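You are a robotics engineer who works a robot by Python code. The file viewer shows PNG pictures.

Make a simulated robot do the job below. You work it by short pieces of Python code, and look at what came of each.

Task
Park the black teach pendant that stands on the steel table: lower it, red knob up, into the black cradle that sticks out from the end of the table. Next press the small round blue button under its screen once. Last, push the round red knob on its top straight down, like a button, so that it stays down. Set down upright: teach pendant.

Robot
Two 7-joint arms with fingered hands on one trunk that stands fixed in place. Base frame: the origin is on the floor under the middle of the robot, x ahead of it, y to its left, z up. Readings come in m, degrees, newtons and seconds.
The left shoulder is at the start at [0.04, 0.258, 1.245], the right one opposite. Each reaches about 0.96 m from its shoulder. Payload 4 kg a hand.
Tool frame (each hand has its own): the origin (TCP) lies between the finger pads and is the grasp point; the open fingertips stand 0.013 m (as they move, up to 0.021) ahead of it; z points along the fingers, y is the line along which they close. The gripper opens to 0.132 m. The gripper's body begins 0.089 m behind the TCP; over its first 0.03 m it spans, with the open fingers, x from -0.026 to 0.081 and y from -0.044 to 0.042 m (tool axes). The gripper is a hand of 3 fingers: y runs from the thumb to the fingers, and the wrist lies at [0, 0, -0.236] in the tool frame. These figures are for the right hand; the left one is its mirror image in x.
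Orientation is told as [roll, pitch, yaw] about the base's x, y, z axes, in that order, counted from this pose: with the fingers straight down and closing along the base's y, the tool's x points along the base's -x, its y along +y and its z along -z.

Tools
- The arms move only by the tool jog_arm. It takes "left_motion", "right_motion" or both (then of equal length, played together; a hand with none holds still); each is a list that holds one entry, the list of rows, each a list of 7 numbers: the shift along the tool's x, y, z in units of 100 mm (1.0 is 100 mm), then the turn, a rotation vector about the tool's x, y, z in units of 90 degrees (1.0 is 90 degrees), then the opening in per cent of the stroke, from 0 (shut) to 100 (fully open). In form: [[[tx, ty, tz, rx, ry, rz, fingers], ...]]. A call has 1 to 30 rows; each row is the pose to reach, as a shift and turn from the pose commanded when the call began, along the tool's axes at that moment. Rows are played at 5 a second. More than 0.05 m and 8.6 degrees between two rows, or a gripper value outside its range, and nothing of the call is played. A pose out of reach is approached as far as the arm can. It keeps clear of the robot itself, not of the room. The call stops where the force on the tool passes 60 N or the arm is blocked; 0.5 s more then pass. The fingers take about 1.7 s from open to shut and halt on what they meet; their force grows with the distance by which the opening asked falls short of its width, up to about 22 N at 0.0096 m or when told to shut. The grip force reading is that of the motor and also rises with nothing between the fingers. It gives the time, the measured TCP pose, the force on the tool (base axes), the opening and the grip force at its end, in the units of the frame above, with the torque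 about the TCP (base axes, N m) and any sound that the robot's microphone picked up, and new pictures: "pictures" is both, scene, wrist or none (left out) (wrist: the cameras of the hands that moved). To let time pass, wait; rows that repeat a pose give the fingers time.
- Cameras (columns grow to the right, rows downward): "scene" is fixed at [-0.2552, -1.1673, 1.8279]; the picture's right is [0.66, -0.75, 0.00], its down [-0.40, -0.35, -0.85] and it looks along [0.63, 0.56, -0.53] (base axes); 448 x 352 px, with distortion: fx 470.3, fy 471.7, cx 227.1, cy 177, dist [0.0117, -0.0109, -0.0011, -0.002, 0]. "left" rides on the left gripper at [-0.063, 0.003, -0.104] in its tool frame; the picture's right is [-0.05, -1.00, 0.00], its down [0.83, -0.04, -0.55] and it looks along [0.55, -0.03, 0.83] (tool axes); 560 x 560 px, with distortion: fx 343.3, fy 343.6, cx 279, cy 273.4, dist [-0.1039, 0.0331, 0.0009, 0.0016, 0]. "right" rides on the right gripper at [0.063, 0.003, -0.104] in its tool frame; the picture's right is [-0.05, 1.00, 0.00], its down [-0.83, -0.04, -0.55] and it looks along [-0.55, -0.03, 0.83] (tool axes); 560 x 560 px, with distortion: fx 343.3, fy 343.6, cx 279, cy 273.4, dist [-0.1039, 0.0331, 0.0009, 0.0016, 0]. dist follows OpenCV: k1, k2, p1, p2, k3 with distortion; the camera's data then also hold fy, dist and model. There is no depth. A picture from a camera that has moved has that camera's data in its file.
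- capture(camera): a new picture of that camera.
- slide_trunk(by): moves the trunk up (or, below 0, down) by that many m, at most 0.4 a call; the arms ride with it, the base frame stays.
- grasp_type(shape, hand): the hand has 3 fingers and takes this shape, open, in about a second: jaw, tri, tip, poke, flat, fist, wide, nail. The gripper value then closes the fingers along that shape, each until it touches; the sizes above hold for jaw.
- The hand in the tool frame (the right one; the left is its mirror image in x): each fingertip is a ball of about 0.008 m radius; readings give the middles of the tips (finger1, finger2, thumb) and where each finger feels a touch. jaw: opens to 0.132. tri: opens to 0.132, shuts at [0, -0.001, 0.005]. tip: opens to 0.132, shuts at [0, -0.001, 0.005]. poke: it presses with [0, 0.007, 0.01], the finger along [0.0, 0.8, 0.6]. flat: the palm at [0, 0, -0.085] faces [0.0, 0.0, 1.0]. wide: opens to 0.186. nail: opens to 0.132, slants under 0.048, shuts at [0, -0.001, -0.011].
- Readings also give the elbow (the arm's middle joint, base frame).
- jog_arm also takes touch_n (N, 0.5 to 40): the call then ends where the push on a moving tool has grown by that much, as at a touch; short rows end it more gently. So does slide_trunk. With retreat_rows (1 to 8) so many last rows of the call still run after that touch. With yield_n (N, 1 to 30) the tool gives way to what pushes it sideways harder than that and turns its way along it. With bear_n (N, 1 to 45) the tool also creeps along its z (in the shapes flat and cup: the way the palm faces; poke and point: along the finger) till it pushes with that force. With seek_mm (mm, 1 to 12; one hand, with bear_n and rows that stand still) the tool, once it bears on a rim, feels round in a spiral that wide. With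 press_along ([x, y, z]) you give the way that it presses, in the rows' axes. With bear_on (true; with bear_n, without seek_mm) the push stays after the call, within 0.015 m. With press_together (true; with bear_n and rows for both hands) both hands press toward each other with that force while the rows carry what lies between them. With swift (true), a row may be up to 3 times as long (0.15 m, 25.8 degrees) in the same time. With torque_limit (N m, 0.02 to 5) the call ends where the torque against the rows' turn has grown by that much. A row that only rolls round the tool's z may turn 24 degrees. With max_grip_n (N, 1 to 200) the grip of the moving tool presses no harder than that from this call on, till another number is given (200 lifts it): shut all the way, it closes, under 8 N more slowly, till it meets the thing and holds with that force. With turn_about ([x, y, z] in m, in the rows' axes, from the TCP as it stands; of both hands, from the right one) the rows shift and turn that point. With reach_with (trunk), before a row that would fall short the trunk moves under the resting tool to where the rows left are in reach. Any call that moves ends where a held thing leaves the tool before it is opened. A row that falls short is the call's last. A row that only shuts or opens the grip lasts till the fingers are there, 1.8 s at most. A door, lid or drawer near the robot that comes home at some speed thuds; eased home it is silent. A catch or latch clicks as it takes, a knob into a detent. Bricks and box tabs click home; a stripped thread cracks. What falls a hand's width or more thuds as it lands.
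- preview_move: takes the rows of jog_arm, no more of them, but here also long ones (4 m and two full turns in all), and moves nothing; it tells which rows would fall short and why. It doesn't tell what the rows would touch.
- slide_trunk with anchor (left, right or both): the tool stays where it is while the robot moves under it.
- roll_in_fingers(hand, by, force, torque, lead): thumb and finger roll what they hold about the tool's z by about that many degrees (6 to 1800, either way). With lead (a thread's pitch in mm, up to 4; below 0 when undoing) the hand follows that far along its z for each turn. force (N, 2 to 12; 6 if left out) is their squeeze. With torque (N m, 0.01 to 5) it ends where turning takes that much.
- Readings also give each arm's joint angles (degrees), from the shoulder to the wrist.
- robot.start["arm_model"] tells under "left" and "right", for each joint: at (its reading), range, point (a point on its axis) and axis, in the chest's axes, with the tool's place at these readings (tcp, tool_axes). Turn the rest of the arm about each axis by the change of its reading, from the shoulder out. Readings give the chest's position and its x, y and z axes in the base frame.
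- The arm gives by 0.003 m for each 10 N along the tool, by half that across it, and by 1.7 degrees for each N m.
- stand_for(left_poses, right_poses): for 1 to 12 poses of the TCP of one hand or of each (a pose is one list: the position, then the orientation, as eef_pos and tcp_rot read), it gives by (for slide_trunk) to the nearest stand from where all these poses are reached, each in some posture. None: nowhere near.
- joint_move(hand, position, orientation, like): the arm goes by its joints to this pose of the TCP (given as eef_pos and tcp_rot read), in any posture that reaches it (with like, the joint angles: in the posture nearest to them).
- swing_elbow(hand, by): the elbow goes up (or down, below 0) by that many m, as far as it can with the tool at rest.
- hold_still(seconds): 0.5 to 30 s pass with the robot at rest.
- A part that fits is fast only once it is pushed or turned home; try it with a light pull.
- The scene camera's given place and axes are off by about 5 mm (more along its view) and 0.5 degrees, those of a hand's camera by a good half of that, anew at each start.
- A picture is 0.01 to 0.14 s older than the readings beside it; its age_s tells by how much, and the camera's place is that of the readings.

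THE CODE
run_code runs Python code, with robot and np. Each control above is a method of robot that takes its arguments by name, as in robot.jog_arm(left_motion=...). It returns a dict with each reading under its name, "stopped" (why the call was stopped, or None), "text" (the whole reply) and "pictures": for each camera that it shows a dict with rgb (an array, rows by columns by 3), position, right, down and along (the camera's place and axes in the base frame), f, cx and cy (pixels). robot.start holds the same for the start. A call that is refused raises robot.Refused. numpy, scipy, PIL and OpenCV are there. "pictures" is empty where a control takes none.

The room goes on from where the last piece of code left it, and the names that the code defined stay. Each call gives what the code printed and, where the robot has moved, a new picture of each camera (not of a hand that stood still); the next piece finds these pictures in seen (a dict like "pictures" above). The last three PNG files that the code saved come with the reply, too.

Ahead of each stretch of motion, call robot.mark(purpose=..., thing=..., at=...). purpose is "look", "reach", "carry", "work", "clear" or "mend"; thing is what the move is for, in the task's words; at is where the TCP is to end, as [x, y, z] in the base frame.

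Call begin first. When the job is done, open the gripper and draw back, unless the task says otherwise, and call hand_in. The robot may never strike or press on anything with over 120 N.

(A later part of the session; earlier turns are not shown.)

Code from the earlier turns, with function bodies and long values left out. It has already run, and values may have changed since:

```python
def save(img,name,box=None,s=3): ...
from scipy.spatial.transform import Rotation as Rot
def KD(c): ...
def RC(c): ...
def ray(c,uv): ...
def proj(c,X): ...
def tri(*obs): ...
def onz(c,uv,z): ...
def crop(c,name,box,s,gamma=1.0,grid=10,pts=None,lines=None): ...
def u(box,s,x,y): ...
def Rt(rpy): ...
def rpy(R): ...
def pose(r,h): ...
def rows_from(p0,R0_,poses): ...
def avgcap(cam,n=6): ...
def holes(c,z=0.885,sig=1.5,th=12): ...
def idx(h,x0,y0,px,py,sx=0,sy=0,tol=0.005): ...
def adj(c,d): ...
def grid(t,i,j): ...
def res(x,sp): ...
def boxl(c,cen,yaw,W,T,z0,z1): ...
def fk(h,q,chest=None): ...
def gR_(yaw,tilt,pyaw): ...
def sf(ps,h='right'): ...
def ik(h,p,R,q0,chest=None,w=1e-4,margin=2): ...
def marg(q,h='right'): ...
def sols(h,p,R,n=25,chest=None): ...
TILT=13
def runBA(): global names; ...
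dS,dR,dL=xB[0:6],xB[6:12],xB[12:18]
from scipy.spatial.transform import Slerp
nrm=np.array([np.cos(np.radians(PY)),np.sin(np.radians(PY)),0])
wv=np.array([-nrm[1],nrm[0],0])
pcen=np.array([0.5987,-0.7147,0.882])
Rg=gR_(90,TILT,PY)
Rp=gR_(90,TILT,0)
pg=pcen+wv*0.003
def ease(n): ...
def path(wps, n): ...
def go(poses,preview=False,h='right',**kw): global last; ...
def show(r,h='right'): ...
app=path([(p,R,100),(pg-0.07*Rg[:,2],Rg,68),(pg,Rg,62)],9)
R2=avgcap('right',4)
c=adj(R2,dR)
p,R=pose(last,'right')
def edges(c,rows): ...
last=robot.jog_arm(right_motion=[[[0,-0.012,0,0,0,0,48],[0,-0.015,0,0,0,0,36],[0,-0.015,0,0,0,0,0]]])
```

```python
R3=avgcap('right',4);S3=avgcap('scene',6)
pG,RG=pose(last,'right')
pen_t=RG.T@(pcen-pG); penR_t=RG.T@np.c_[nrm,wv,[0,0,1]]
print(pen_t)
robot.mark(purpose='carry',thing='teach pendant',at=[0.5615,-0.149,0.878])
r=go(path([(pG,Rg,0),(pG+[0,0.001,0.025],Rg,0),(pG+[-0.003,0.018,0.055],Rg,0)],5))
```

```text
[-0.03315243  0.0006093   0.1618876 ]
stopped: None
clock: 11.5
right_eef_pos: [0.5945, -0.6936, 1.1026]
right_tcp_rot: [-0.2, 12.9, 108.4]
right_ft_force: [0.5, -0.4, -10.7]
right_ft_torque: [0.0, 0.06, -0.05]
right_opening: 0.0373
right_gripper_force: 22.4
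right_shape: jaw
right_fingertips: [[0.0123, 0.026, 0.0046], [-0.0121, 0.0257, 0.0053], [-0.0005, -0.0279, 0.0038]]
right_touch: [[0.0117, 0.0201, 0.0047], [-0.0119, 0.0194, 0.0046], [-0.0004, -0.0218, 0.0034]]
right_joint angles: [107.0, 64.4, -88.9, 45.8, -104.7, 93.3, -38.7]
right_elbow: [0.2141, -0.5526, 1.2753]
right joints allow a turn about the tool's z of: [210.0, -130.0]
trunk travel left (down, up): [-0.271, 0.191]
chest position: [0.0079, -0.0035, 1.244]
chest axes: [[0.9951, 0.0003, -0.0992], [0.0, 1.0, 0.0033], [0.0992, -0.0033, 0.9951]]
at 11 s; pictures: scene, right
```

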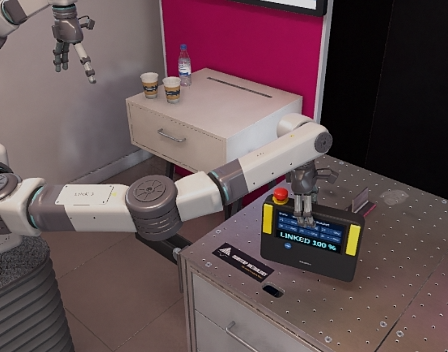

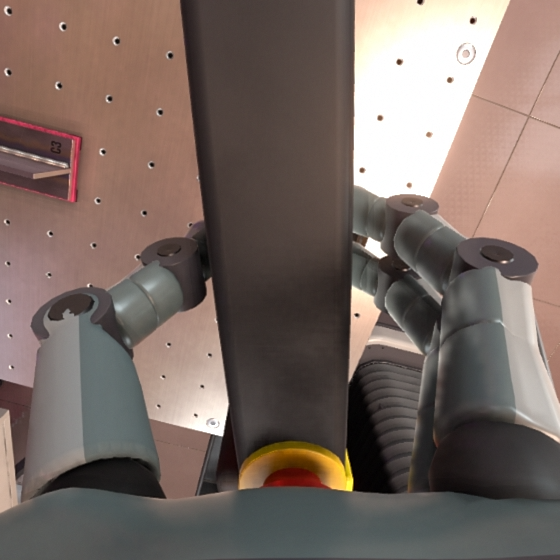

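```python
p,R=pose(last,'right')
ph=np.array([0.5627,-0.1487,0.966])
car=path([(p,R,0),([0.578,-0.50,1.112],gR_(90,TILT,9),0),([0.565,-0.27,1.108],gR_(90,TILT,1),0),([0.563,-0.175,1.085],Rp,0),([0.5627,-0.151,1.03],Rp,0),(ph,Rp,0)],22)
print(np.array([x[0] for x in car]).round(3))
t=go(car,True);print(t)
if t.startswith('every'):
    robot.mark(purpose='carry',thing='teach pendant',at=[0.5627,-0.1487,0.878])
    r=go(car)
```

```text
[[ 0.593 -0.677  1.104]
 [ 0.591 -0.657  1.105]
 [ 0.589 -0.633  1.107]
 [ 0.586 -0.607  1.109]
 [ 0.584 -0.578  1.11 ]
 [ 0.581 -0.547  1.111]
 [ 0.579 -0.514  1.112]
 [ 0.577 -0.48   1.112]
 [ 0.574 -0.444  1.112]
 [ 0.572 -0.408  1.111]
 [ 0.57  -0.371  1.111]
 [ 0.568 -0.334  1.11 ]
 [ 0.566 -0.298  1.109]
 [ 0.565 -0.263  1.108]
 [ 0.564 -0.225  1.103]
 [ 0.563 -0.192  1.093]
 [ 0.563 -0.171  1.081]
 [ 0.563 -0.156  1.054]
 [ 0.563 -0.151  1.027]
 [ 0.563 -0.15   1.004]
 [ 0.563 -0.149  0.983]
 [ 0.563 -0.149  0.966]]
every row is in reach
right fingertips at the last pose, as now bent (base frame): [[0.536, -0.162, 0.963], [0.536, -0.138, 0.958], [0.59, -0.15, 0.962]]
stopped: None
clock: 16.3
right_eef_pos: [0.5615, -0.1488, 0.9644]
right_tcp_rot: [0.3, 13.2, 90.3]
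right_ft_force: [-0.2, -0.8, -11.4]
right_ft_torque: [0.01, 0.0, -0.01]
right_opening: 0.0373
right_gripper_force: 21.7
right_shape: jaw
right_fingertips: [[0.0119, 0.0251, 0.0056], [-0.0121, 0.0254, 0.0049], [-0.0005, -0.0279, 0.0038]]
right_touch: [[0.0113, 0.0206, 0.0053], [-0.0122, 0.0205, 0.0051], [0.0006, -0.0216, 0.0036]]
right_joint angles: [96.8, 30.4, -96.7, 81.9, -96.3, 94.4, 51.1]
right_elbow: [0.3515, -0.4032, 1.2494]
right joints allow a turn about the tool's z of: [120.0, -220.0]
trunk travel left (down, up): [-0.271, 0.191]
chest position: [0.0076, -0.0006, 1.2442]
chest axes: [[0.9951, 0.0001, -0.0994], [0.0, 1.0, 0.0009], [0.0994, -0.0009, 0.9951]]
at 16 s; pictures: scene, right
```

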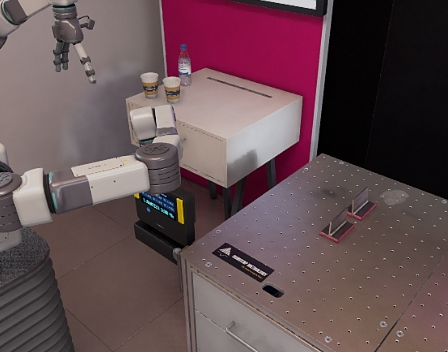

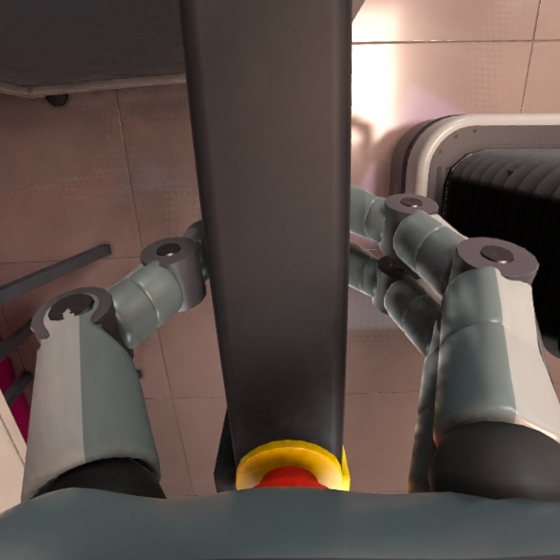

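```python
R4=adj(avgcap('right',4),dR);S4=adj(avgcap('scene',8),dS);L4=adj(avgcap('left',4),dL)
p,R=pose(last,'right')
def penl(c,o,Rm,W=0.248,T=0.042,H=0.197):
    V=lambda a,b,z:o+Rm@np.array([a*T/2,b*W/2,z]);E=[]
    for z in(0,H):
        q=[V(-1,-1,z),V(-1,1,z),V(1,1,z),V(1,-1,z)]; E+=[(q[i],q[(i+1)%4]) for i in range(4)]
    E+=[(V(a,b,0),V(a,b,H)) for a in(-1,1) for b in(-1,1)]
    return [proj(c,np.linspace(a,b,8)) for a,b in E]
o=p+R@pen_t;Rm=R@penR_t;print(o,Rot.from_matrix(Rm).as_euler('xyz',degrees=True))
blue_l=np.array([-0.0248,0.049,0.0772])
crop(S4,'a.png',(120,175,210,275),11,0.55,lines=penl(S4,o,Rm),pts=proj(S4,o+Rm@blue_l))
crop(L4,'b.png',(270,0,560,130),4,0.55,lines=penl(L4,o,Rm)+boxl(L4,(0.5617,-0.1525),0,0.278,0.066,.77,.7701))
crop(S3,'c.png',(255,195,380,310),9,0.6,lines=penl(adj(S3,dS),pG+RG@pen_t,RG@penR_t))
for a,b in edges(R4,[20,140,340,400]):
    A,B=onz(R4,a,p[2]+0.028),onz(R4,b,p[2]+0.028);print(a,b,(R.T@(A-p)).round(4),(R.T@(B-p)).round(4))
```

```text
[ 0.56006765 -0.15349699  0.79922453] [-0.3000194   0.09735789  0.27716489]
(np.float64(179.5), 20) (np.float64(352.5), 20) [ 0.0712 -0.0219 -0.0122] [ 0.0689  0.0201 -0.0125]
(np.float64(192.5), 140) (np.float64(350.5), 140) [ 0.0436 -0.0218 -0.0186] [ 0.0415  0.0199 -0.0189]
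(np.float64(217.5), 340) (np.float64(346.5), 340) [-0.0158 -0.0216 -0.0326] [-0.0175  0.0201 -0.0328]
(np.float64(225.5), 400) (np.float64(344.5), 400) [-0.0399 -0.0217 -0.0382] [-0.0415  0.0202 -0.0384]
at 16 s; pictures: a.png, b.png, c.png
```

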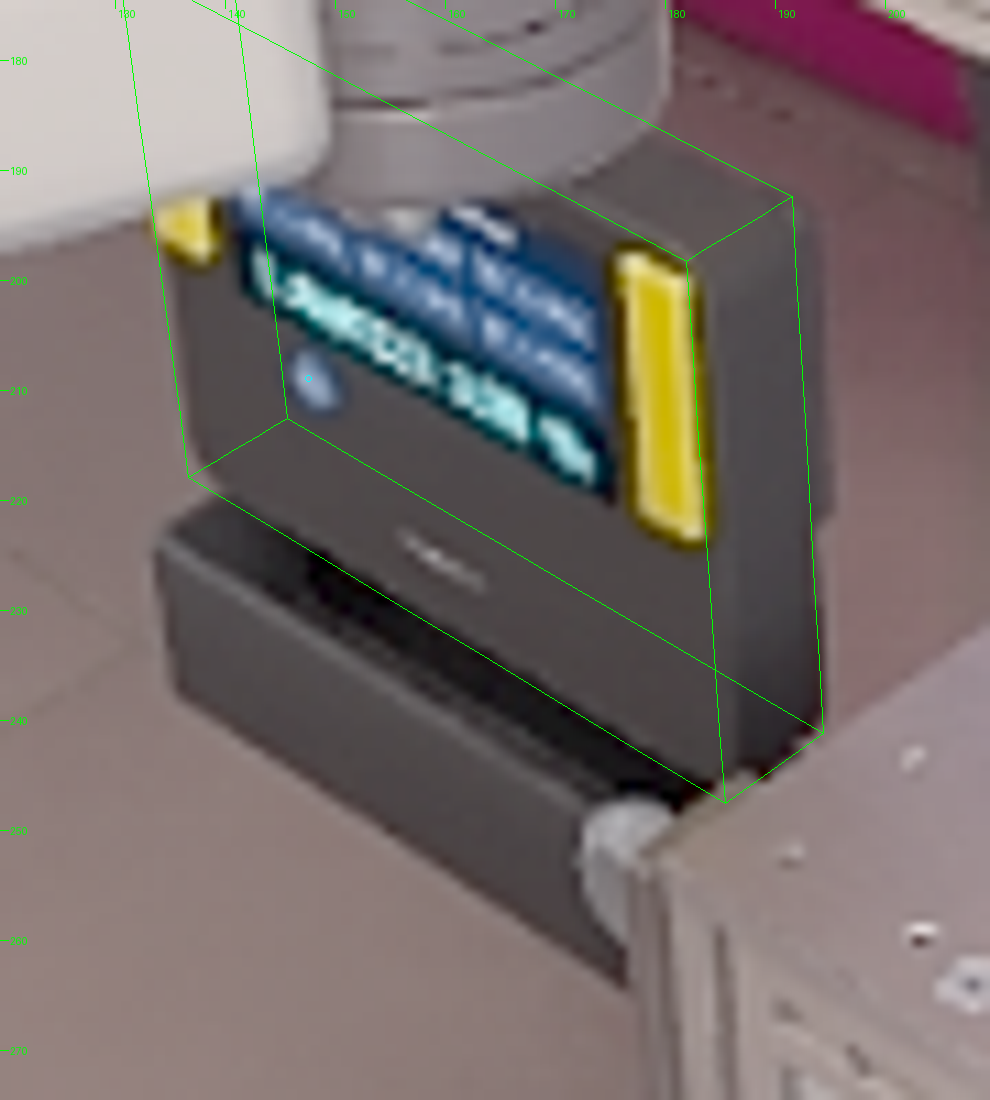

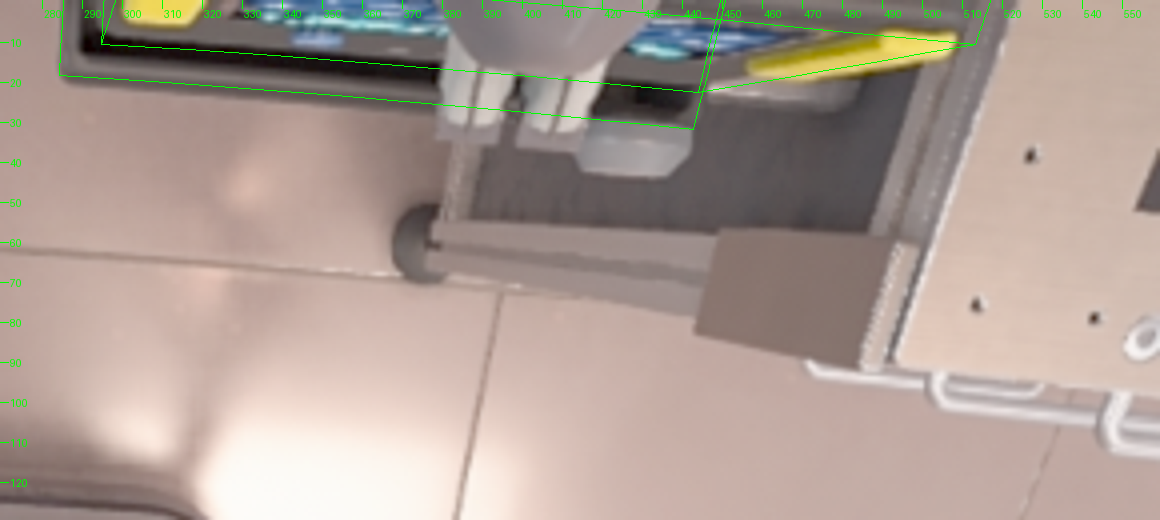

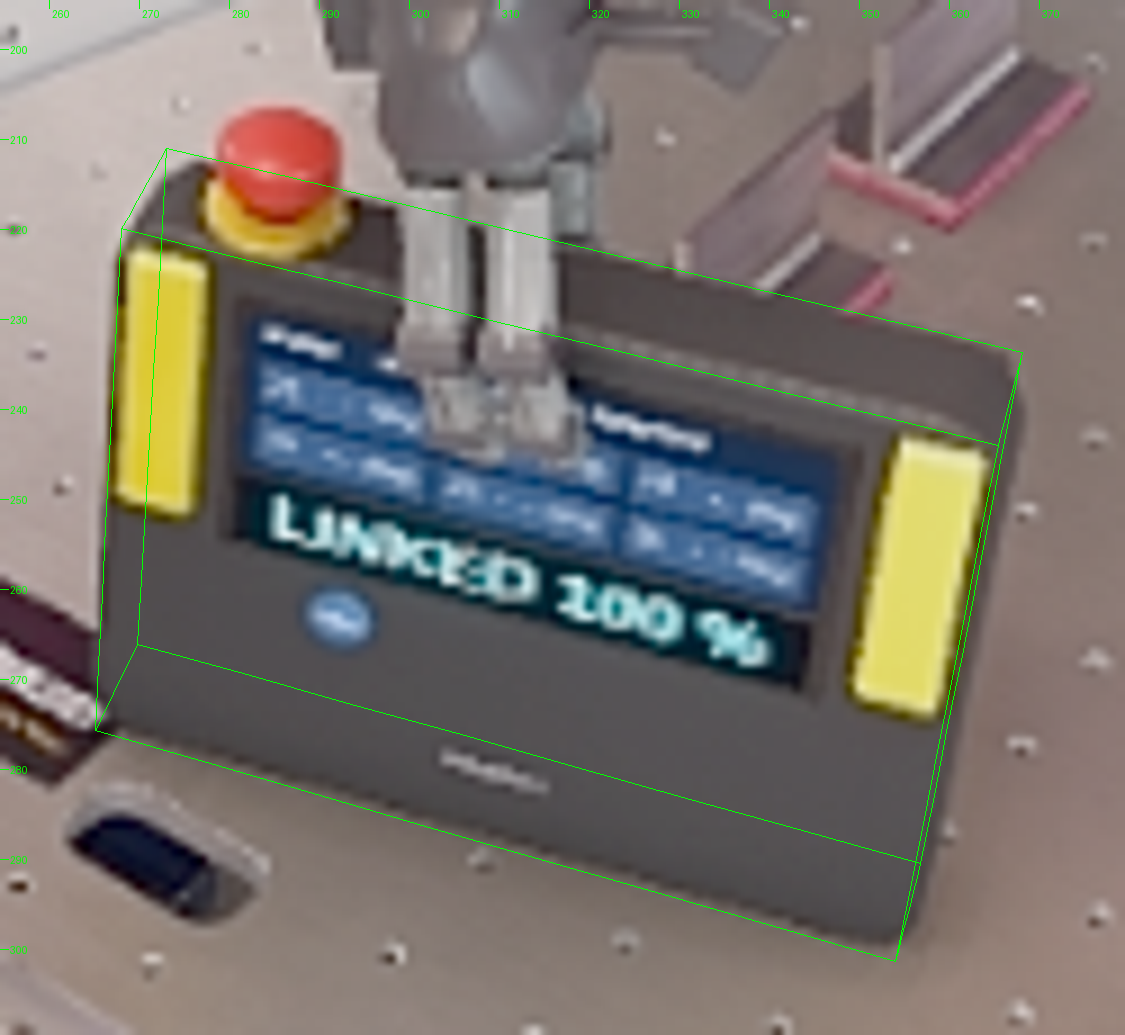

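```python
p,R=pose(last,'right')
robot.mark(purpose='carry',thing='teach pendant',at=[0.5620,-0.148,0.878])
zs=np.r_[np.linspace(p[2],0.888,5)[1:],np.arange(0.884,0.867,-0.003)]
r=go([(np.array([0.5620,-0.1482,z]),Rp,0) for z in zs],touch_n=6)
```

```text
stopped: stopped in row 9 (right hand): the force on the tool changed by as much as was asked; the commanded pose now lies on the row's line, as far along as the tool got
clock: 20.8
right_eef_pos: [0.5621, -0.1468, 0.8815]
right_tcp_rot: [-0.3, 13.0, 89.7]
right_ft_force: [0.2, -0.8, -9.6]
right_ft_torque: [0.05, -0.02, 0.02]
right_opening: 0.0371
right_gripper_force: 21.6
right_shape: jaw
right_fingertips: [[0.0119, 0.0251, 0.0056], [-0.0121, 0.0254, 0.0049], [-0.0005, -0.0279, 0.0038]]
right_touch: [[0.0118, 0.0199, 0.0049], [-0.0123, 0.0203, 0.0044], [-0.0004, -0.0224, 0.0042]]
right_joint angles: [90.1, 28.5, -99.4, 78.5, -101.0, 87.3, 52.0]
right_elbow: [0.3535, -0.393, 1.2097]
right joints allow a turn about the tool's z of: [120.0, -220.0]
trunk travel left (down, up): [-0.272, 0.19]
chest position: [0.0072, -0.0004, 1.2441]
chest axes: [[0.9951, 0.0001, -0.099], [0.0, 1.0, 0.0007], [0.099, -0.0007, 0.9951]]
stopped in row 9 (right hand): the force on the tool changed by as much as was asked; the commanded pose now lies on the row's line, as far along as the tool got
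at 21 s; pictures: scene, right
```

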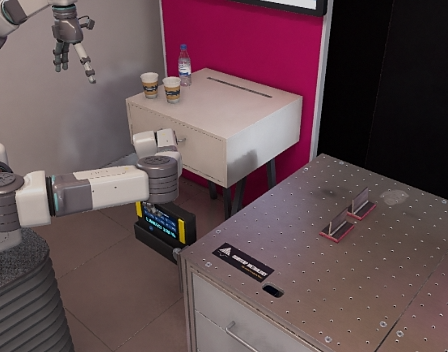

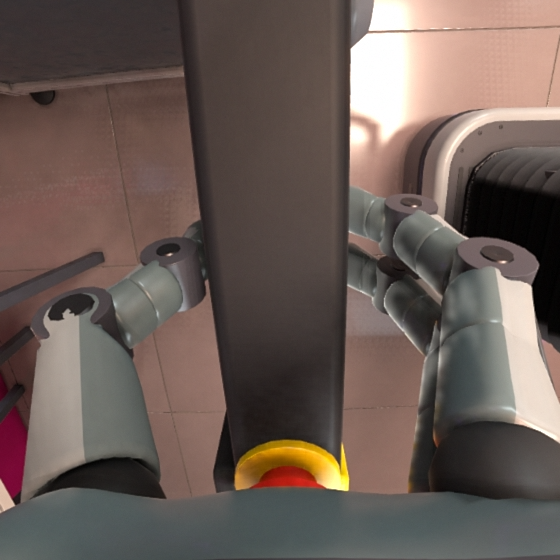

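```python
p,R=pose(last,'right')
robot.mark(purpose='carry',thing='teach pendant',at=[0.5665,-0.147,0.879])
r=go([(p+[0.003,0,0.0003],R,0),(p+[0.0045,0,0],R,0),(p+[0.0045,0,-0.0025],R,0)])
```

```text
stopped: None
clock: 21.8
right_eef_pos: [0.5661, -0.1479, 0.8818]
right_tcp_rot: [-0.3, 13.0, 89.8]
right_ft_force: [-1.9, -1.0, -4.0]
right_ft_torque: [-0.02, 0.11, 0.05]
right_opening: 0.037
right_gripper_force: 21.7
right_shape: jaw
right_fingertips: [[0.0119, 0.0251, 0.0056], [-0.0121, 0.0254, 0.0049], [-0.0005, -0.0279, 0.0038]]
right_touch: [[0.0118, 0.0202, 0.0051], [-0.0119, 0.0201, 0.0044], [0.0001, -0.022, 0.0039]]
right_joint angles: [89.9, 28.1, -99.3, 77.4, -100.9, 87.2, 51.3]
right_elbow: [0.3543, -0.389, 1.2038]
right joints allow a turn about the tool's z of: [120.0, -220.0]
trunk travel left (down, up): [-0.272, 0.19]
chest position: [0.006, -0.0012, 1.2453]
chest axes: [[0.9952, 0.0, -0.0979], [0.0001, 1.0, 0.0007], [0.0979, -0.0007, 0.9952]]
at 22 s; pictures: scene, right
```

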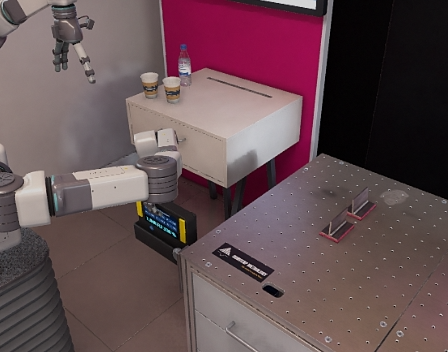

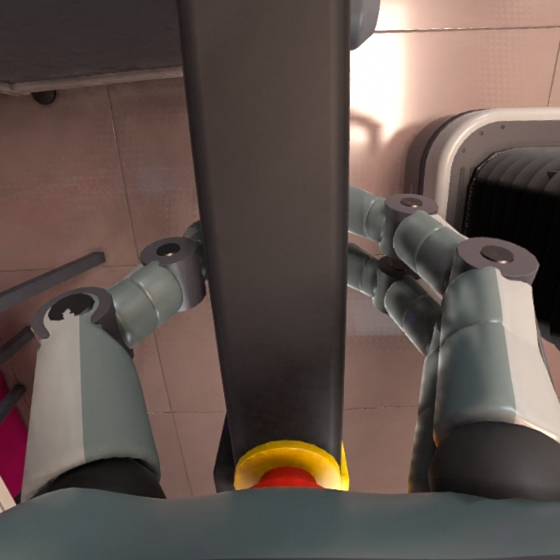

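```python
chest=(np.array(last['chest position']),np.array(last['chest axes']).T)
qn=np.array(last['right_joint angles'])
B=np.array([0.541,-0.103,0.793]);tipc=np.array([0,0.0006,0.005])
def Rbtn(pitch,az,roll):
    # tool z: 'pitch' below the horizontal, 'az' to the left; roll 0: tool y down, 90: tool y to the right (camera on top)
    z=np.array([np.cos(np.radians(pitch))*np.cos(np.radians(az)),np.cos(np.radians(pitch))*np.sin(np.radians(az)),-np.sin(np.radians(pitch))])
    y=np.array([0,0,-1.])-z*(-z[2]);y/=np.linalg.norm(y)
    y=Rot.from_rotvec(-z*np.radians(roll)).apply(y);return np.c_[np.cross(y,z),y,z]
for pitch,az,roll in[(15,0,0),(20,15,0),(20,20,20),(25,10,45),(30,10,60),(30,0,90),(30,15,90),(40,15,90),(40,10,75)]:
    R=Rbtn(pitch,az,roll);p=B-[0.008,0,0]-R@tipc
    q,e,er=ik('right',p,R,qn,chest,w=3e-4)
    print(pitch,az,roll,'n_tool',(R.T@[1,0,0]).round(2),'cam',(R@[0.063,0,-0.104]).round(2),q.round(),round(e,4),'dq',np.abs(q-qn).max().round(),'turn',np.degrees(Rot.from_matrix(R@Rp.T).magnitude()).round(),'elbow',fk('right',q,chest)[2][3].round(2),'wrist',(p-0.236*R[:,2]).round(2))
```

```text
15 0 0 n_tool [ 0.   -0.26  0.97] cam [-0.1  -0.06  0.03] [  95.   -2. -145.  102. -162.   91.  147.] 0.0108 dq 95.0 turn 76.0 elbow [ 0.38 -0.22  1.21] wrist [ 0.3  -0.1   0.86]
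20 15 0 n_tool [ 0.26 -0.33  0.91] cam [-0.08 -0.09  0.04] [ 103.    2. -145.  108. -162.   77.  139.] 0.0209 dq 88.0 turn 74.0 elbow [ 0.38 -0.25  1.26] wrist [ 0.31 -0.16  0.88]
20 20 20 n_tool [ 0.43 -0.19  0.88] cam [-0.06 -0.09  0.06] [ -10.   17.  -14.  106. -162.   17.  -26.] 0.0 dq 100.0 turn 80.0 elbow [-0.01 -0.35  0.92] wrist [ 0.32 -0.18  0.88]
25 10 45 n_tool [ 0.42 -0.17  0.89] cam [-0.07 -0.06  0.08] [ 103.    3. -145.  109. -162.   75.   95.] 0.0125 dq 61.0 turn 81.0 elbow [ 0.38 -0.26  1.26] wrist [ 0.32 -0.14  0.9 ]
30 10 60 n_tool [ 0.51 -0.1   0.85] cam [-0.06 -0.04  0.1 ] [ 104.    5. -145.  110. -162.   70.   79.] 0.0085 dq 61.0 turn 86.0 elbow [ 0.38 -0.27  1.27] wrist [ 0.33 -0.14  0.91]
30 0 90 n_tool [ 0.5  -0.    0.87] cam [-0.06 -0.    0.11] [ 101.    4. -145.  108. -162.   76.   54.] 0.0006 dq 61.0 turn 99.0 elbow [ 0.38 -0.26  1.25] wrist [ 0.32 -0.1   0.91]
30 15 90 n_tool [0.48 0.26 0.84] cam [-0.06 -0.02  0.11] [ 106.    7. -145.  111. -162.   66.   45.] 0.0119 dq 61.0 turn 112.0 elbow [ 0.38 -0.28  1.28] wrist [ 0.33 -0.16  0.91]
40 15 90 n_tool [0.62 0.26 0.74] cam [-0.04 -0.01  0.12] [ 108.   12. -145.  111. -162.   54.   41.] 0.0035 dq 61.0 turn 109.0 elbow [ 0.38 -0.31  1.29] wrist [ 0.35 -0.15  0.95]
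40 10 75 n_tool [0.66 0.   0.75] cam [-0.04 -0.02  0.11] [ 107.   11. -145.  111. -162.   59.   60.] 0.0009 dq 61.0 turn 93.0 elbow [ 0.38 -0.3   1.29] wrist [ 0.35 -0.13  0.95]
at 22 s; pictures: none, as the robot has not moved
```

```python
sph=[([0,-0.016,-0.007],.011),([0,-0.03,-0.03],.013),([0,-0.03,-0.08],.014)]
for x in(-.012,.012): sph+=[([x,0.056,-0.035],.012),([x,0.035,-0.02],.012),([x,0.02,-0.03],.01)]
for x in(-.015,.015):
    for y in(-.033,.033): sph.append(([x,y,-0.098],.014))
sph+=[([0.066,y,-0.104],.017) for y in(-.01,.015)]+[([0,0,-0.2],.05)]
SP=np.array([s[0] for s in sph]);SR=np.array([s[1] for s in sph])
boxes=[((0.545,-0.277,0.716),(0.587,-0.027,0.914)),((0.5285,-0.292,0.705),(0.594,-0.013,0.771)),((0.548,-0.087,0.91),(0.584,-0.049,0.945)),((0.44,-1.2,0),(1.2,-0.338,0.883)),((0.510,-0.285,0.72),(0.53,-0.235,0.78))]
def clear(p,R):
    X=p+SP@R.T;return min((np.linalg.norm(np.maximum(np.maximum(np.array(a)-X,X-np.array(b)),0),axis=1)-SR).min() for a,b in boxes)
out=[]
for pitch in(25,35,45,55):
  for az in(-20,0,20,35):
    for roll in(-90,-60,-30,0,30,60,90):
        R=Rbtn(pitch,az,roll);p=B+[0.004-0.008,0,0]-R@tipc;cl=clear(p,R)
        if cl<0.003: continue
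        q,e,er=ik('right',p,R,qn,chest,w=1e-4,margin=8)
        if e<0.001: out.append((np.abs(q-qn).sum().round(),pitch,az,roll,round(cl,3),(R.T@[1,0,0]).round(2),q.round(),fk('right',q,chest)[2][3].round(2)))
for o in sorted(out,key=lambda o:o[0])[:40]: print(*o)
```

```text
173.0 45 0 90 0.005 [0.71 0.   0.71] [  97.   23. -129.  107. -153.   64.   27.] [ 0.37 -0.37  1.23]
307.0 35 35 30 0.003 [ 0.73 -0.12  0.67] [  37.   52.  -63.  107. -156.   27.    4.] [ 0.17 -0.51  1.05]
455.0 25 20 30 0.004 [ 0.49 -0.17  0.85] [ -11.   10.  -10.  107. -156.   26.  -49.] [-0.02 -0.31  0.91]
485.0 25 20 60 0.005 [0.51 0.1  0.85] [ -11.   10.  -10.  107. -156.   26.  -79.] [-0.02 -0.31  0.91]
at 22 s; pictures: none, as the robot has not moved
```

```python
def jaw_sph(g):
    h=0.009+0.066*g/100;s=[]
    for x,sg in((0,-1),(.012,1),(-.012,1)):
        s+=[([x,sg*h,0.007],.009),([x,sg*(h+.012),-0.012],.012),([x,sg*(h*0.6+.035),-0.04],.014),([x,sg*.03,-0.08],.014)]
    for x in(-.015,.015):
        for y in(-.033,.033): s.append(([x,y,-0.098],.014))
    s+=[([0.066,y,-0.104],.02) for y in(-.01,.015)]+[([0,0,-0.2],.05)]
    return np.array([a[0] for a in s]),np.array([a[1] for a in s])
def clearS(p,R,SP,SR):
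    X=p+SP@R.T;return min((np.linalg.norm(np.maximum(np.maximum(np.array(a)-X,X-np.array(b)),0),axis=1)-SR).min() for a,b in boxes)
p,R=pose(last,'right')
Rb=Rbtn(45,3,85)
ppb=np.array([0.485,-0.104,0.808])
sl=Slerp([0,1],Rot.from_matrix([R,Rb]));Ri=lambda t:sl(t).as_matrix()
wd=path([(p,R,62),(p+[0,0.006,0.055],R,62),(np.array([0.535,-0.14,0.968]),Ri(.15),58),(np.array([0.475,-0.13,0.94]),Ri(.5),45),(np.array([0.468,-0.112,0.865]),Ri(.85),35),(ppb,Rb,30)],22)
opn=[(p,R,40),(p,R,52),(p,R,62)]
q=qn
for a,b,g in wd:
    q,e,er=ik('right',a,b,q,chest);print(a.round(3),round(g),round(clearS(a,b,*jaw_sph(g)),3),q.round(),round(e,4))
pb_=B+[0.004-0.008,0,0]-Rb@tipc
print(go(opn+wd+[(pb_+[0.008,0,0],Rb,30)],True))
```

```text
[ 0.566 -0.146  0.9  ] 62 0.02 [  91.   28.  -99.   77. -100.   88.   51.] 0.0
[ 0.566 -0.144  0.92 ] 62 0.02 [ 93.  28. -98.  78. -99.  90.  51.] 0.0
[ 0.566 -0.142  0.937] 62 0.023 [ 94.  29. -97.  79. -98.  92.  51.] 0.0
[ 0.561 -0.141  0.95 ] 61 0.03 [ 95.  29. -97.  82. -99.  92.  49.] 0.0
[ 0.549 -0.141  0.962] 59 0.036 [  97.   31.  -98.   87. -100.   93.   49.] 0.0
[ 0.535 -0.14   0.968] 58 0.04 [  98.   32.  -98.   92. -102.   93.   48.] 0.0
[ 0.524 -0.139  0.967] 56 0.035 [  99.   33.  -99.   96. -104.   92.   47.] 0.0
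[ 0.511 -0.138  0.964] 54 0.03 [ 100.   34. -100.  101. -107.   92.   46.] 0.0
[ 0.498 -0.136  0.959] 52 0.026 [ 100.   34. -101.  105. -109.   91.   45.] 0.0
[ 0.487 -0.134  0.953] 49 0.024 [ 100.   35. -103.  109. -113.   90.   44.] 0.0
[ 0.479 -0.132  0.946] 47 0.028 [ 101.   35. -104.  113. -116.   89.   43.] 0.0
[ 0.475 -0.13   0.939] 45 0.033 [ 101.   35. -106.  115. -119.   88.   41.] 0.0
[ 0.473 -0.127  0.93 ] 43 0.039 [ 101.   34. -108.  117. -123.   86.   39.] 0.0
[ 0.471 -0.124  0.919] 41 0.042 [ 101.   34. -110.  119. -127.   84.   38.] 0.0
[ 0.47  -0.121  0.906] 40 0.046 [ 100.   34. -112.  120. -132.   82.   36.] 0.0
[ 0.469 -0.118  0.892] 38 0.05 [ 100.   33. -114.  121. -136.   81.   35.] 0.0
[ 0.468 -0.115  0.878] 36 0.053 [  99.   32. -117.  122. -140.   79.   34.] 0.0
[ 0.468 -0.112  0.865] 35 0.056 [  99.   32. -119.  122. -145.   77.   33.] 0.0
[ 0.47 -0.11  0.85] 33 0.056 [  98.   31. -121.  121. -149.   75.   32.] 0.0
[ 0.475 -0.107  0.834] 32 0.05 [  97.   30. -123.  120. -152.   73.   31.] 0.0
[ 0.481 -0.106  0.82 ] 31 0.044 [  96.   29. -125.  119. -156.   71.   30.] 0.0
[ 0.485 -0.104  0.808] 30 0.038 [  95.   29. -126.  117. -158.   69.   29.] 0.0
every row is in reach
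right fingertips at the last pose, as now bent (base frame): [[0.555, -0.128, 0.796], [0.538, -0.127, 0.78], [0.546, -0.075, 0.792]]
at 22 s; pictures: scene
```

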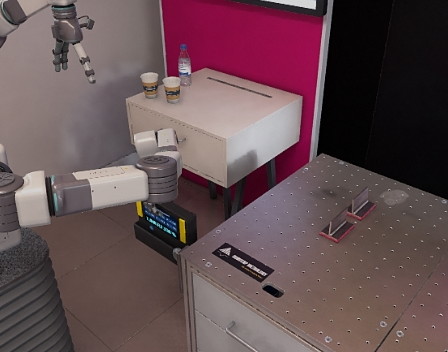

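```python
p,R=pose(last,'right')
robot.mark(purpose='clear',thing='teach pendant',at=[float(v) for v in wd[3][0]])
r=go([(p,R,38),(p,R,50),(p+[0,0,0.004],R,60)]+wd[:4])
R5=adj(avgcap('right',4),dR);S5=adj(avgcap('scene',8),dS);L5=adj(avgcap('left',4),dL)
o5=np.array([0.5655,-0.152,0.7165])
crop(S5,'a.png',(120,185,210,275),11,0.55,lines=penl(S5,o5,np.eye(3)),pts=proj(S5,o5+blue_l))
crop(L5,'b.png',(270,0,560,130),4,0.55)
```

```text
stopped: None
clock: 26.3
right_eef_pos: [0.5609, -0.1405, 0.9463]
right_tcp_rot: [-1.5, 14.2, 93.4]
right_ft_force: [0.1, 0.1, 0.9]
right_ft_torque: [0.01, 0.01, 0.06]
right_opening: 0.0809
right_gripper_force: 0.1
right_shape: jaw
right_fingertips: [[0.012, 0.0479, 0.0044], [-0.0119, 0.0483, 0.0061], [0.0004, -0.0495, 0.0036]]
right_joint angles: [95.2, 29.2, -97.3, 82.5, -99.6, 92.6, 50.2]
right_elbow: [0.3525, -0.3962, 1.2367]
right joints allow a turn about the tool's z of: [120.0, -220.0]
trunk travel left (down, up): [-0.272, 0.19]
chest position: [0.006, -0.0009, 1.2452]
chest axes: [[0.9952, 0.0, -0.0979], [0.0, 1.0, 0.0005], [0.0979, -0.0005, 0.9952]]
at 26 s; pictures: scene, right, a.png, b.png
```

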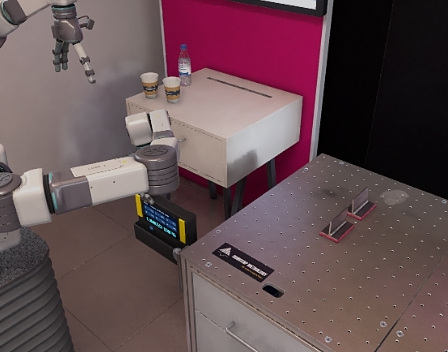

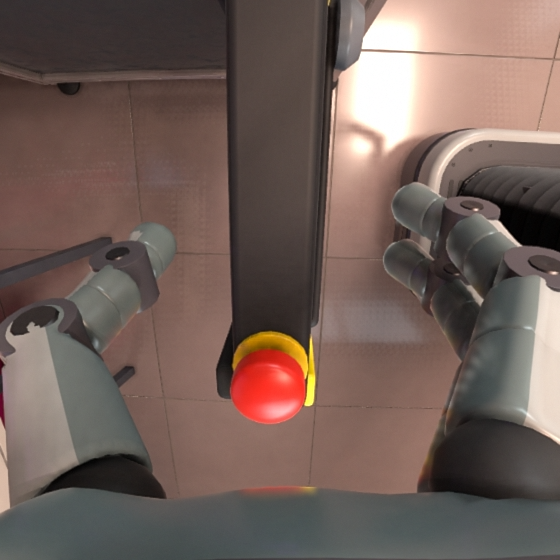

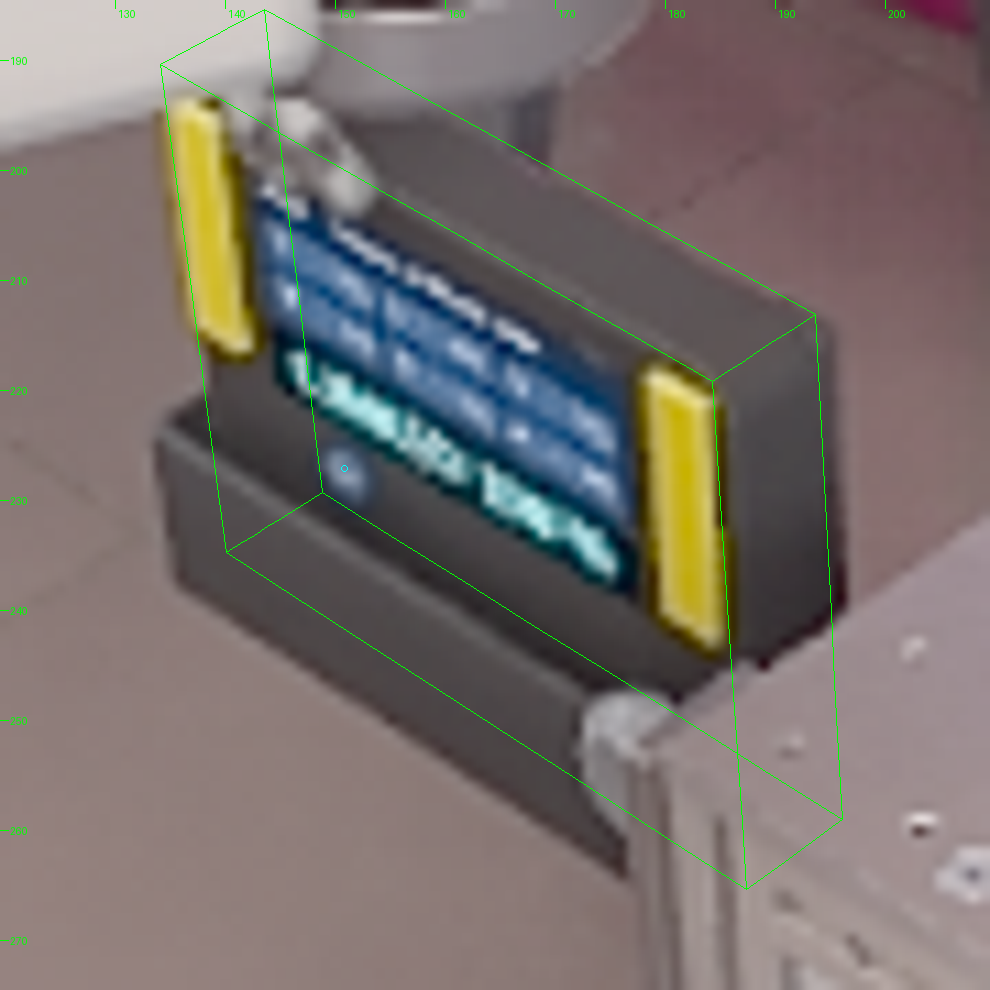

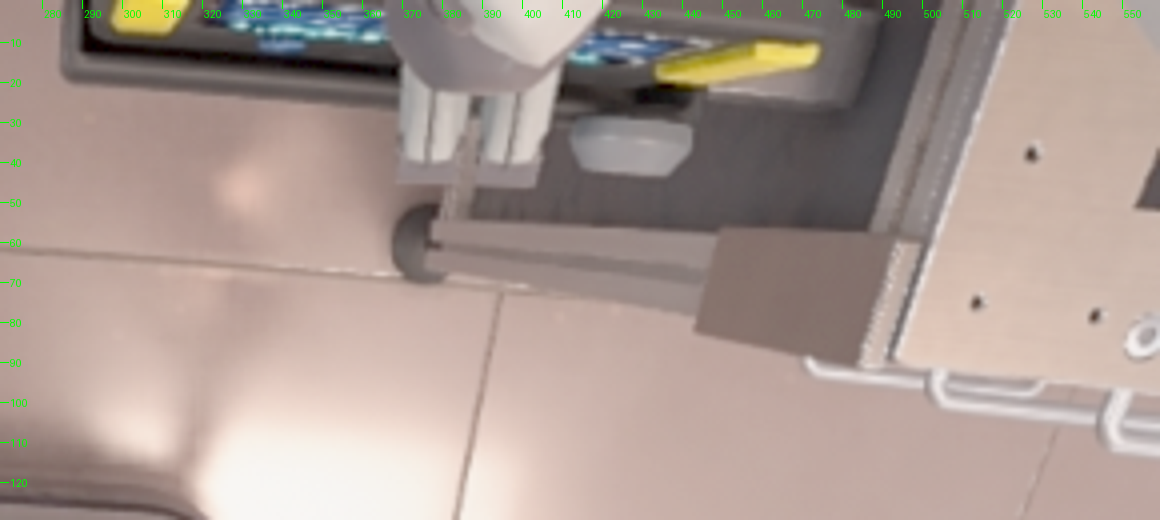

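```python
robot.mark(purpose='reach',thing='small round blue button',at=[float(v) for v in ppb])
p,R=pose(last,'right')
w2=path([(p,R,60),(np.array([0.533,-0.14,0.968]),Ri(.15),58),(np.array([0.475,-0.13,0.94]),Ri(.5),45),(np.array([0.468,-0.112,0.865]),Ri(.85),35),(ppb,Rb,30)],18)
print([round(clearS(a,b,*jaw_sph(g)),3) for a,b,g in w2])
r=go(w2)
if not r['stopped']:
    last=robot.grasp_type(shape='poke',hand='right');show(last)
```

```text
[np.float64(0.03), np.float64(0.037), np.float64(0.039), np.float64(0.035), np.float64(0.03), np.float64(0.026), np.float64(0.025), np.float64(0.029), np.float64(0.034), np.float64(0.04), np.float64(0.043), np.float64(0.048), np.float64(0.052), np.float64(0.055), np.float64(0.056), np.float64(0.052), np.float64(0.044), np.float64(0.038)]
stopped: None
clock: 30.4
right_eef_pos: [0.4869, -0.1028, 0.8083]
right_tcp_rot: [-4.9, 44.7, 176.1]
right_ft_force: [0.1, 0.1, -0.3]
right_ft_torque: [-0.01, 0.0, -0.01]
right_opening: 0.0401
right_gripper_force: 0.1
right_shape: jaw
right_fingertips: [[0.0119, 0.0276, 0.005], [-0.0123, 0.0273, 0.0052], [0.0, -0.0289, 0.004]]
right_joint angles: [95.0, 28.8, -125.4, 118.1, -158.0, 70.0, 28.8]
right_elbow: [0.3537, -0.3987, 1.2209]
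right joints allow a turn about the tool's z of: [160.0, -230.0]
trunk travel left (down, up): [-0.272, 0.19]
chest position: [0.0061, -0.0021, 1.2443]
chest axes: [[0.995, 0.0001, -0.0994], [0.0, 1.0, 0.0005], [0.0994, -0.0005, 0.995]]
stopped: None
clock: 32.0
right_eef_pos: [0.4845, -0.104, 0.8087]
right_tcp_rot: [-4.9, 44.7, 176.1]
right_ft_force: [-0.6, 0.6, -0.1]
right_ft_torque: [-0.02, -0.02, 0.03]
right_opening: 0.0
right_gripper_force: 0.0
right_shape: poke
right_fingertips: [[0.0119, 0.0157, -0.0188], [-0.0116, 0.0156, -0.0189], [0.0, 0.027, -0.0143]]
right_joint angles: [95.0, 28.8, -125.4, 118.0, -158.0, 70.0, 28.8]
right_elbow: [0.3537, -0.3987, 1.2209]
trunk travel left (down, up): [-0.272, 0.19]
chest position: [0.0068, 0.0002, 1.2428]
chest axes: [[0.9951, 0.0, -0.0987], [0.0, 1.0, 0.0005], [0.0987, -0.0005, 0.9951]]
at 32 s; pictures: scene, right
```

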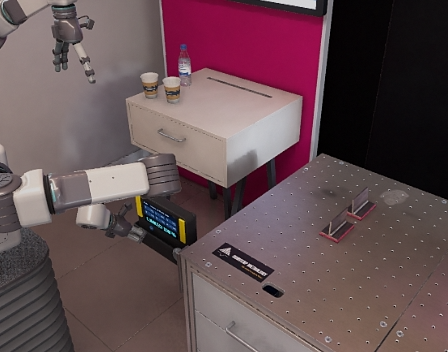

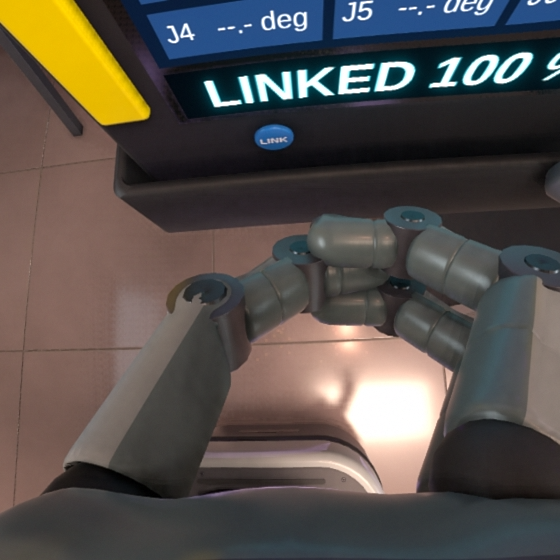

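```python
R6=adj(avgcap('right',4),dR);S6=adj(avgcap('scene',8),dS);L6=adj(avgcap('left',4),dL)
p,R=pose(last,'right')
def ontool(c,uv,x,p,R):
    o,d=ray(c,uv);o=R.T@(o-p);d=R.T@d;return (o+d*(x-o[0])/d[0]).round(4)
for n,uv,x in[('thumb dist',(295,247),.009),('thumb mid',(205,290),.011),('f1 dist',(412,215),.021),('f1 mid',(538,263),.023),('f2 dist',(400,284),-.003)]:
    print(n,ontool(R6,uv,x,p,R))
T=[p+R@np.array(t) for t in last['right_fingertips']+[[0,0.007,0.01]]]
crop(R6,'a.png',(150,110,500,380),3.3,0.6,grid=20,pts=proj(R6,T))
crop(S6,'b.png',(70,180,200,275),9,0.55,pts=proj(S6,T))
crop(L6,'c.png',(270,0,450,130),6,0.6,pts=proj(L6,T))
print(last['text'])
```

```text
thumb dist [ 0.009   0.004  -0.0158]
thumb mid [ 0.011  -0.0203 -0.0397]
f1 dist [ 0.021   0.0377 -0.021 ]
f1 mid [ 0.023   0.0553 -0.0513]
f2 dist [-0.003   0.0375 -0.0216]
clock: 32.0
left_eef_pos: [0.4143, -0.0108, 1.3703]
left_tcp_rot: [0.1, 0.1, 0.0]
left_ft_force: [-0.4, 0.5, -0.3]
left_ft_torque: [0.03, -0.02, 0.0]
left_opening: 0.1321
left_gripper_force: 0.2
left_shape: jaw
left_fingertips: [[-0.0118, 0.0745, 0.0049], [0.0116, 0.0742, 0.0054], [0.0, -0.0752, 0.0037]]
left_joint angles: [130.1, 13.8, -80.8, 71.7, -61.0, 115.2, -22.7]
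left_elbow: [0.318, 0.3074, 1.4375]
right_eef_pos: [0.4845, -0.104, 0.8087]
right_tcp_rot: [-4.9, 44.7, 176.1]
right_ft_force: [-0.6, 0.6, -0.1]
right_ft_torque: [-0.02, -0.02, 0.03]
right_opening: 0.0
right_gripper_force: 0.0
right_shape: poke
right_fingertips: [[0.0119, 0.0157, -0.0188], [-0.0116, 0.0156, -0.0189], [0.0, 0.027, -0.0143]]
right_joint angles: [95.0, 28.8, -125.4, 118.0, -158.0, 70.0, 28.8]
right_elbow: [0.3537, -0.3987, 1.2209]
trunk travel left (down, up): [-0.272, 0.19]
chest position: [0.0068, 0.0002, 1.2428]
chest axes: [[0.9951, 0.0, -0.0987], [0.0, 1.0, 0.0005], [0.0987, -0.0005, 0.9951]]
at 32 s; pictures: a.png, b.png, c.png
```

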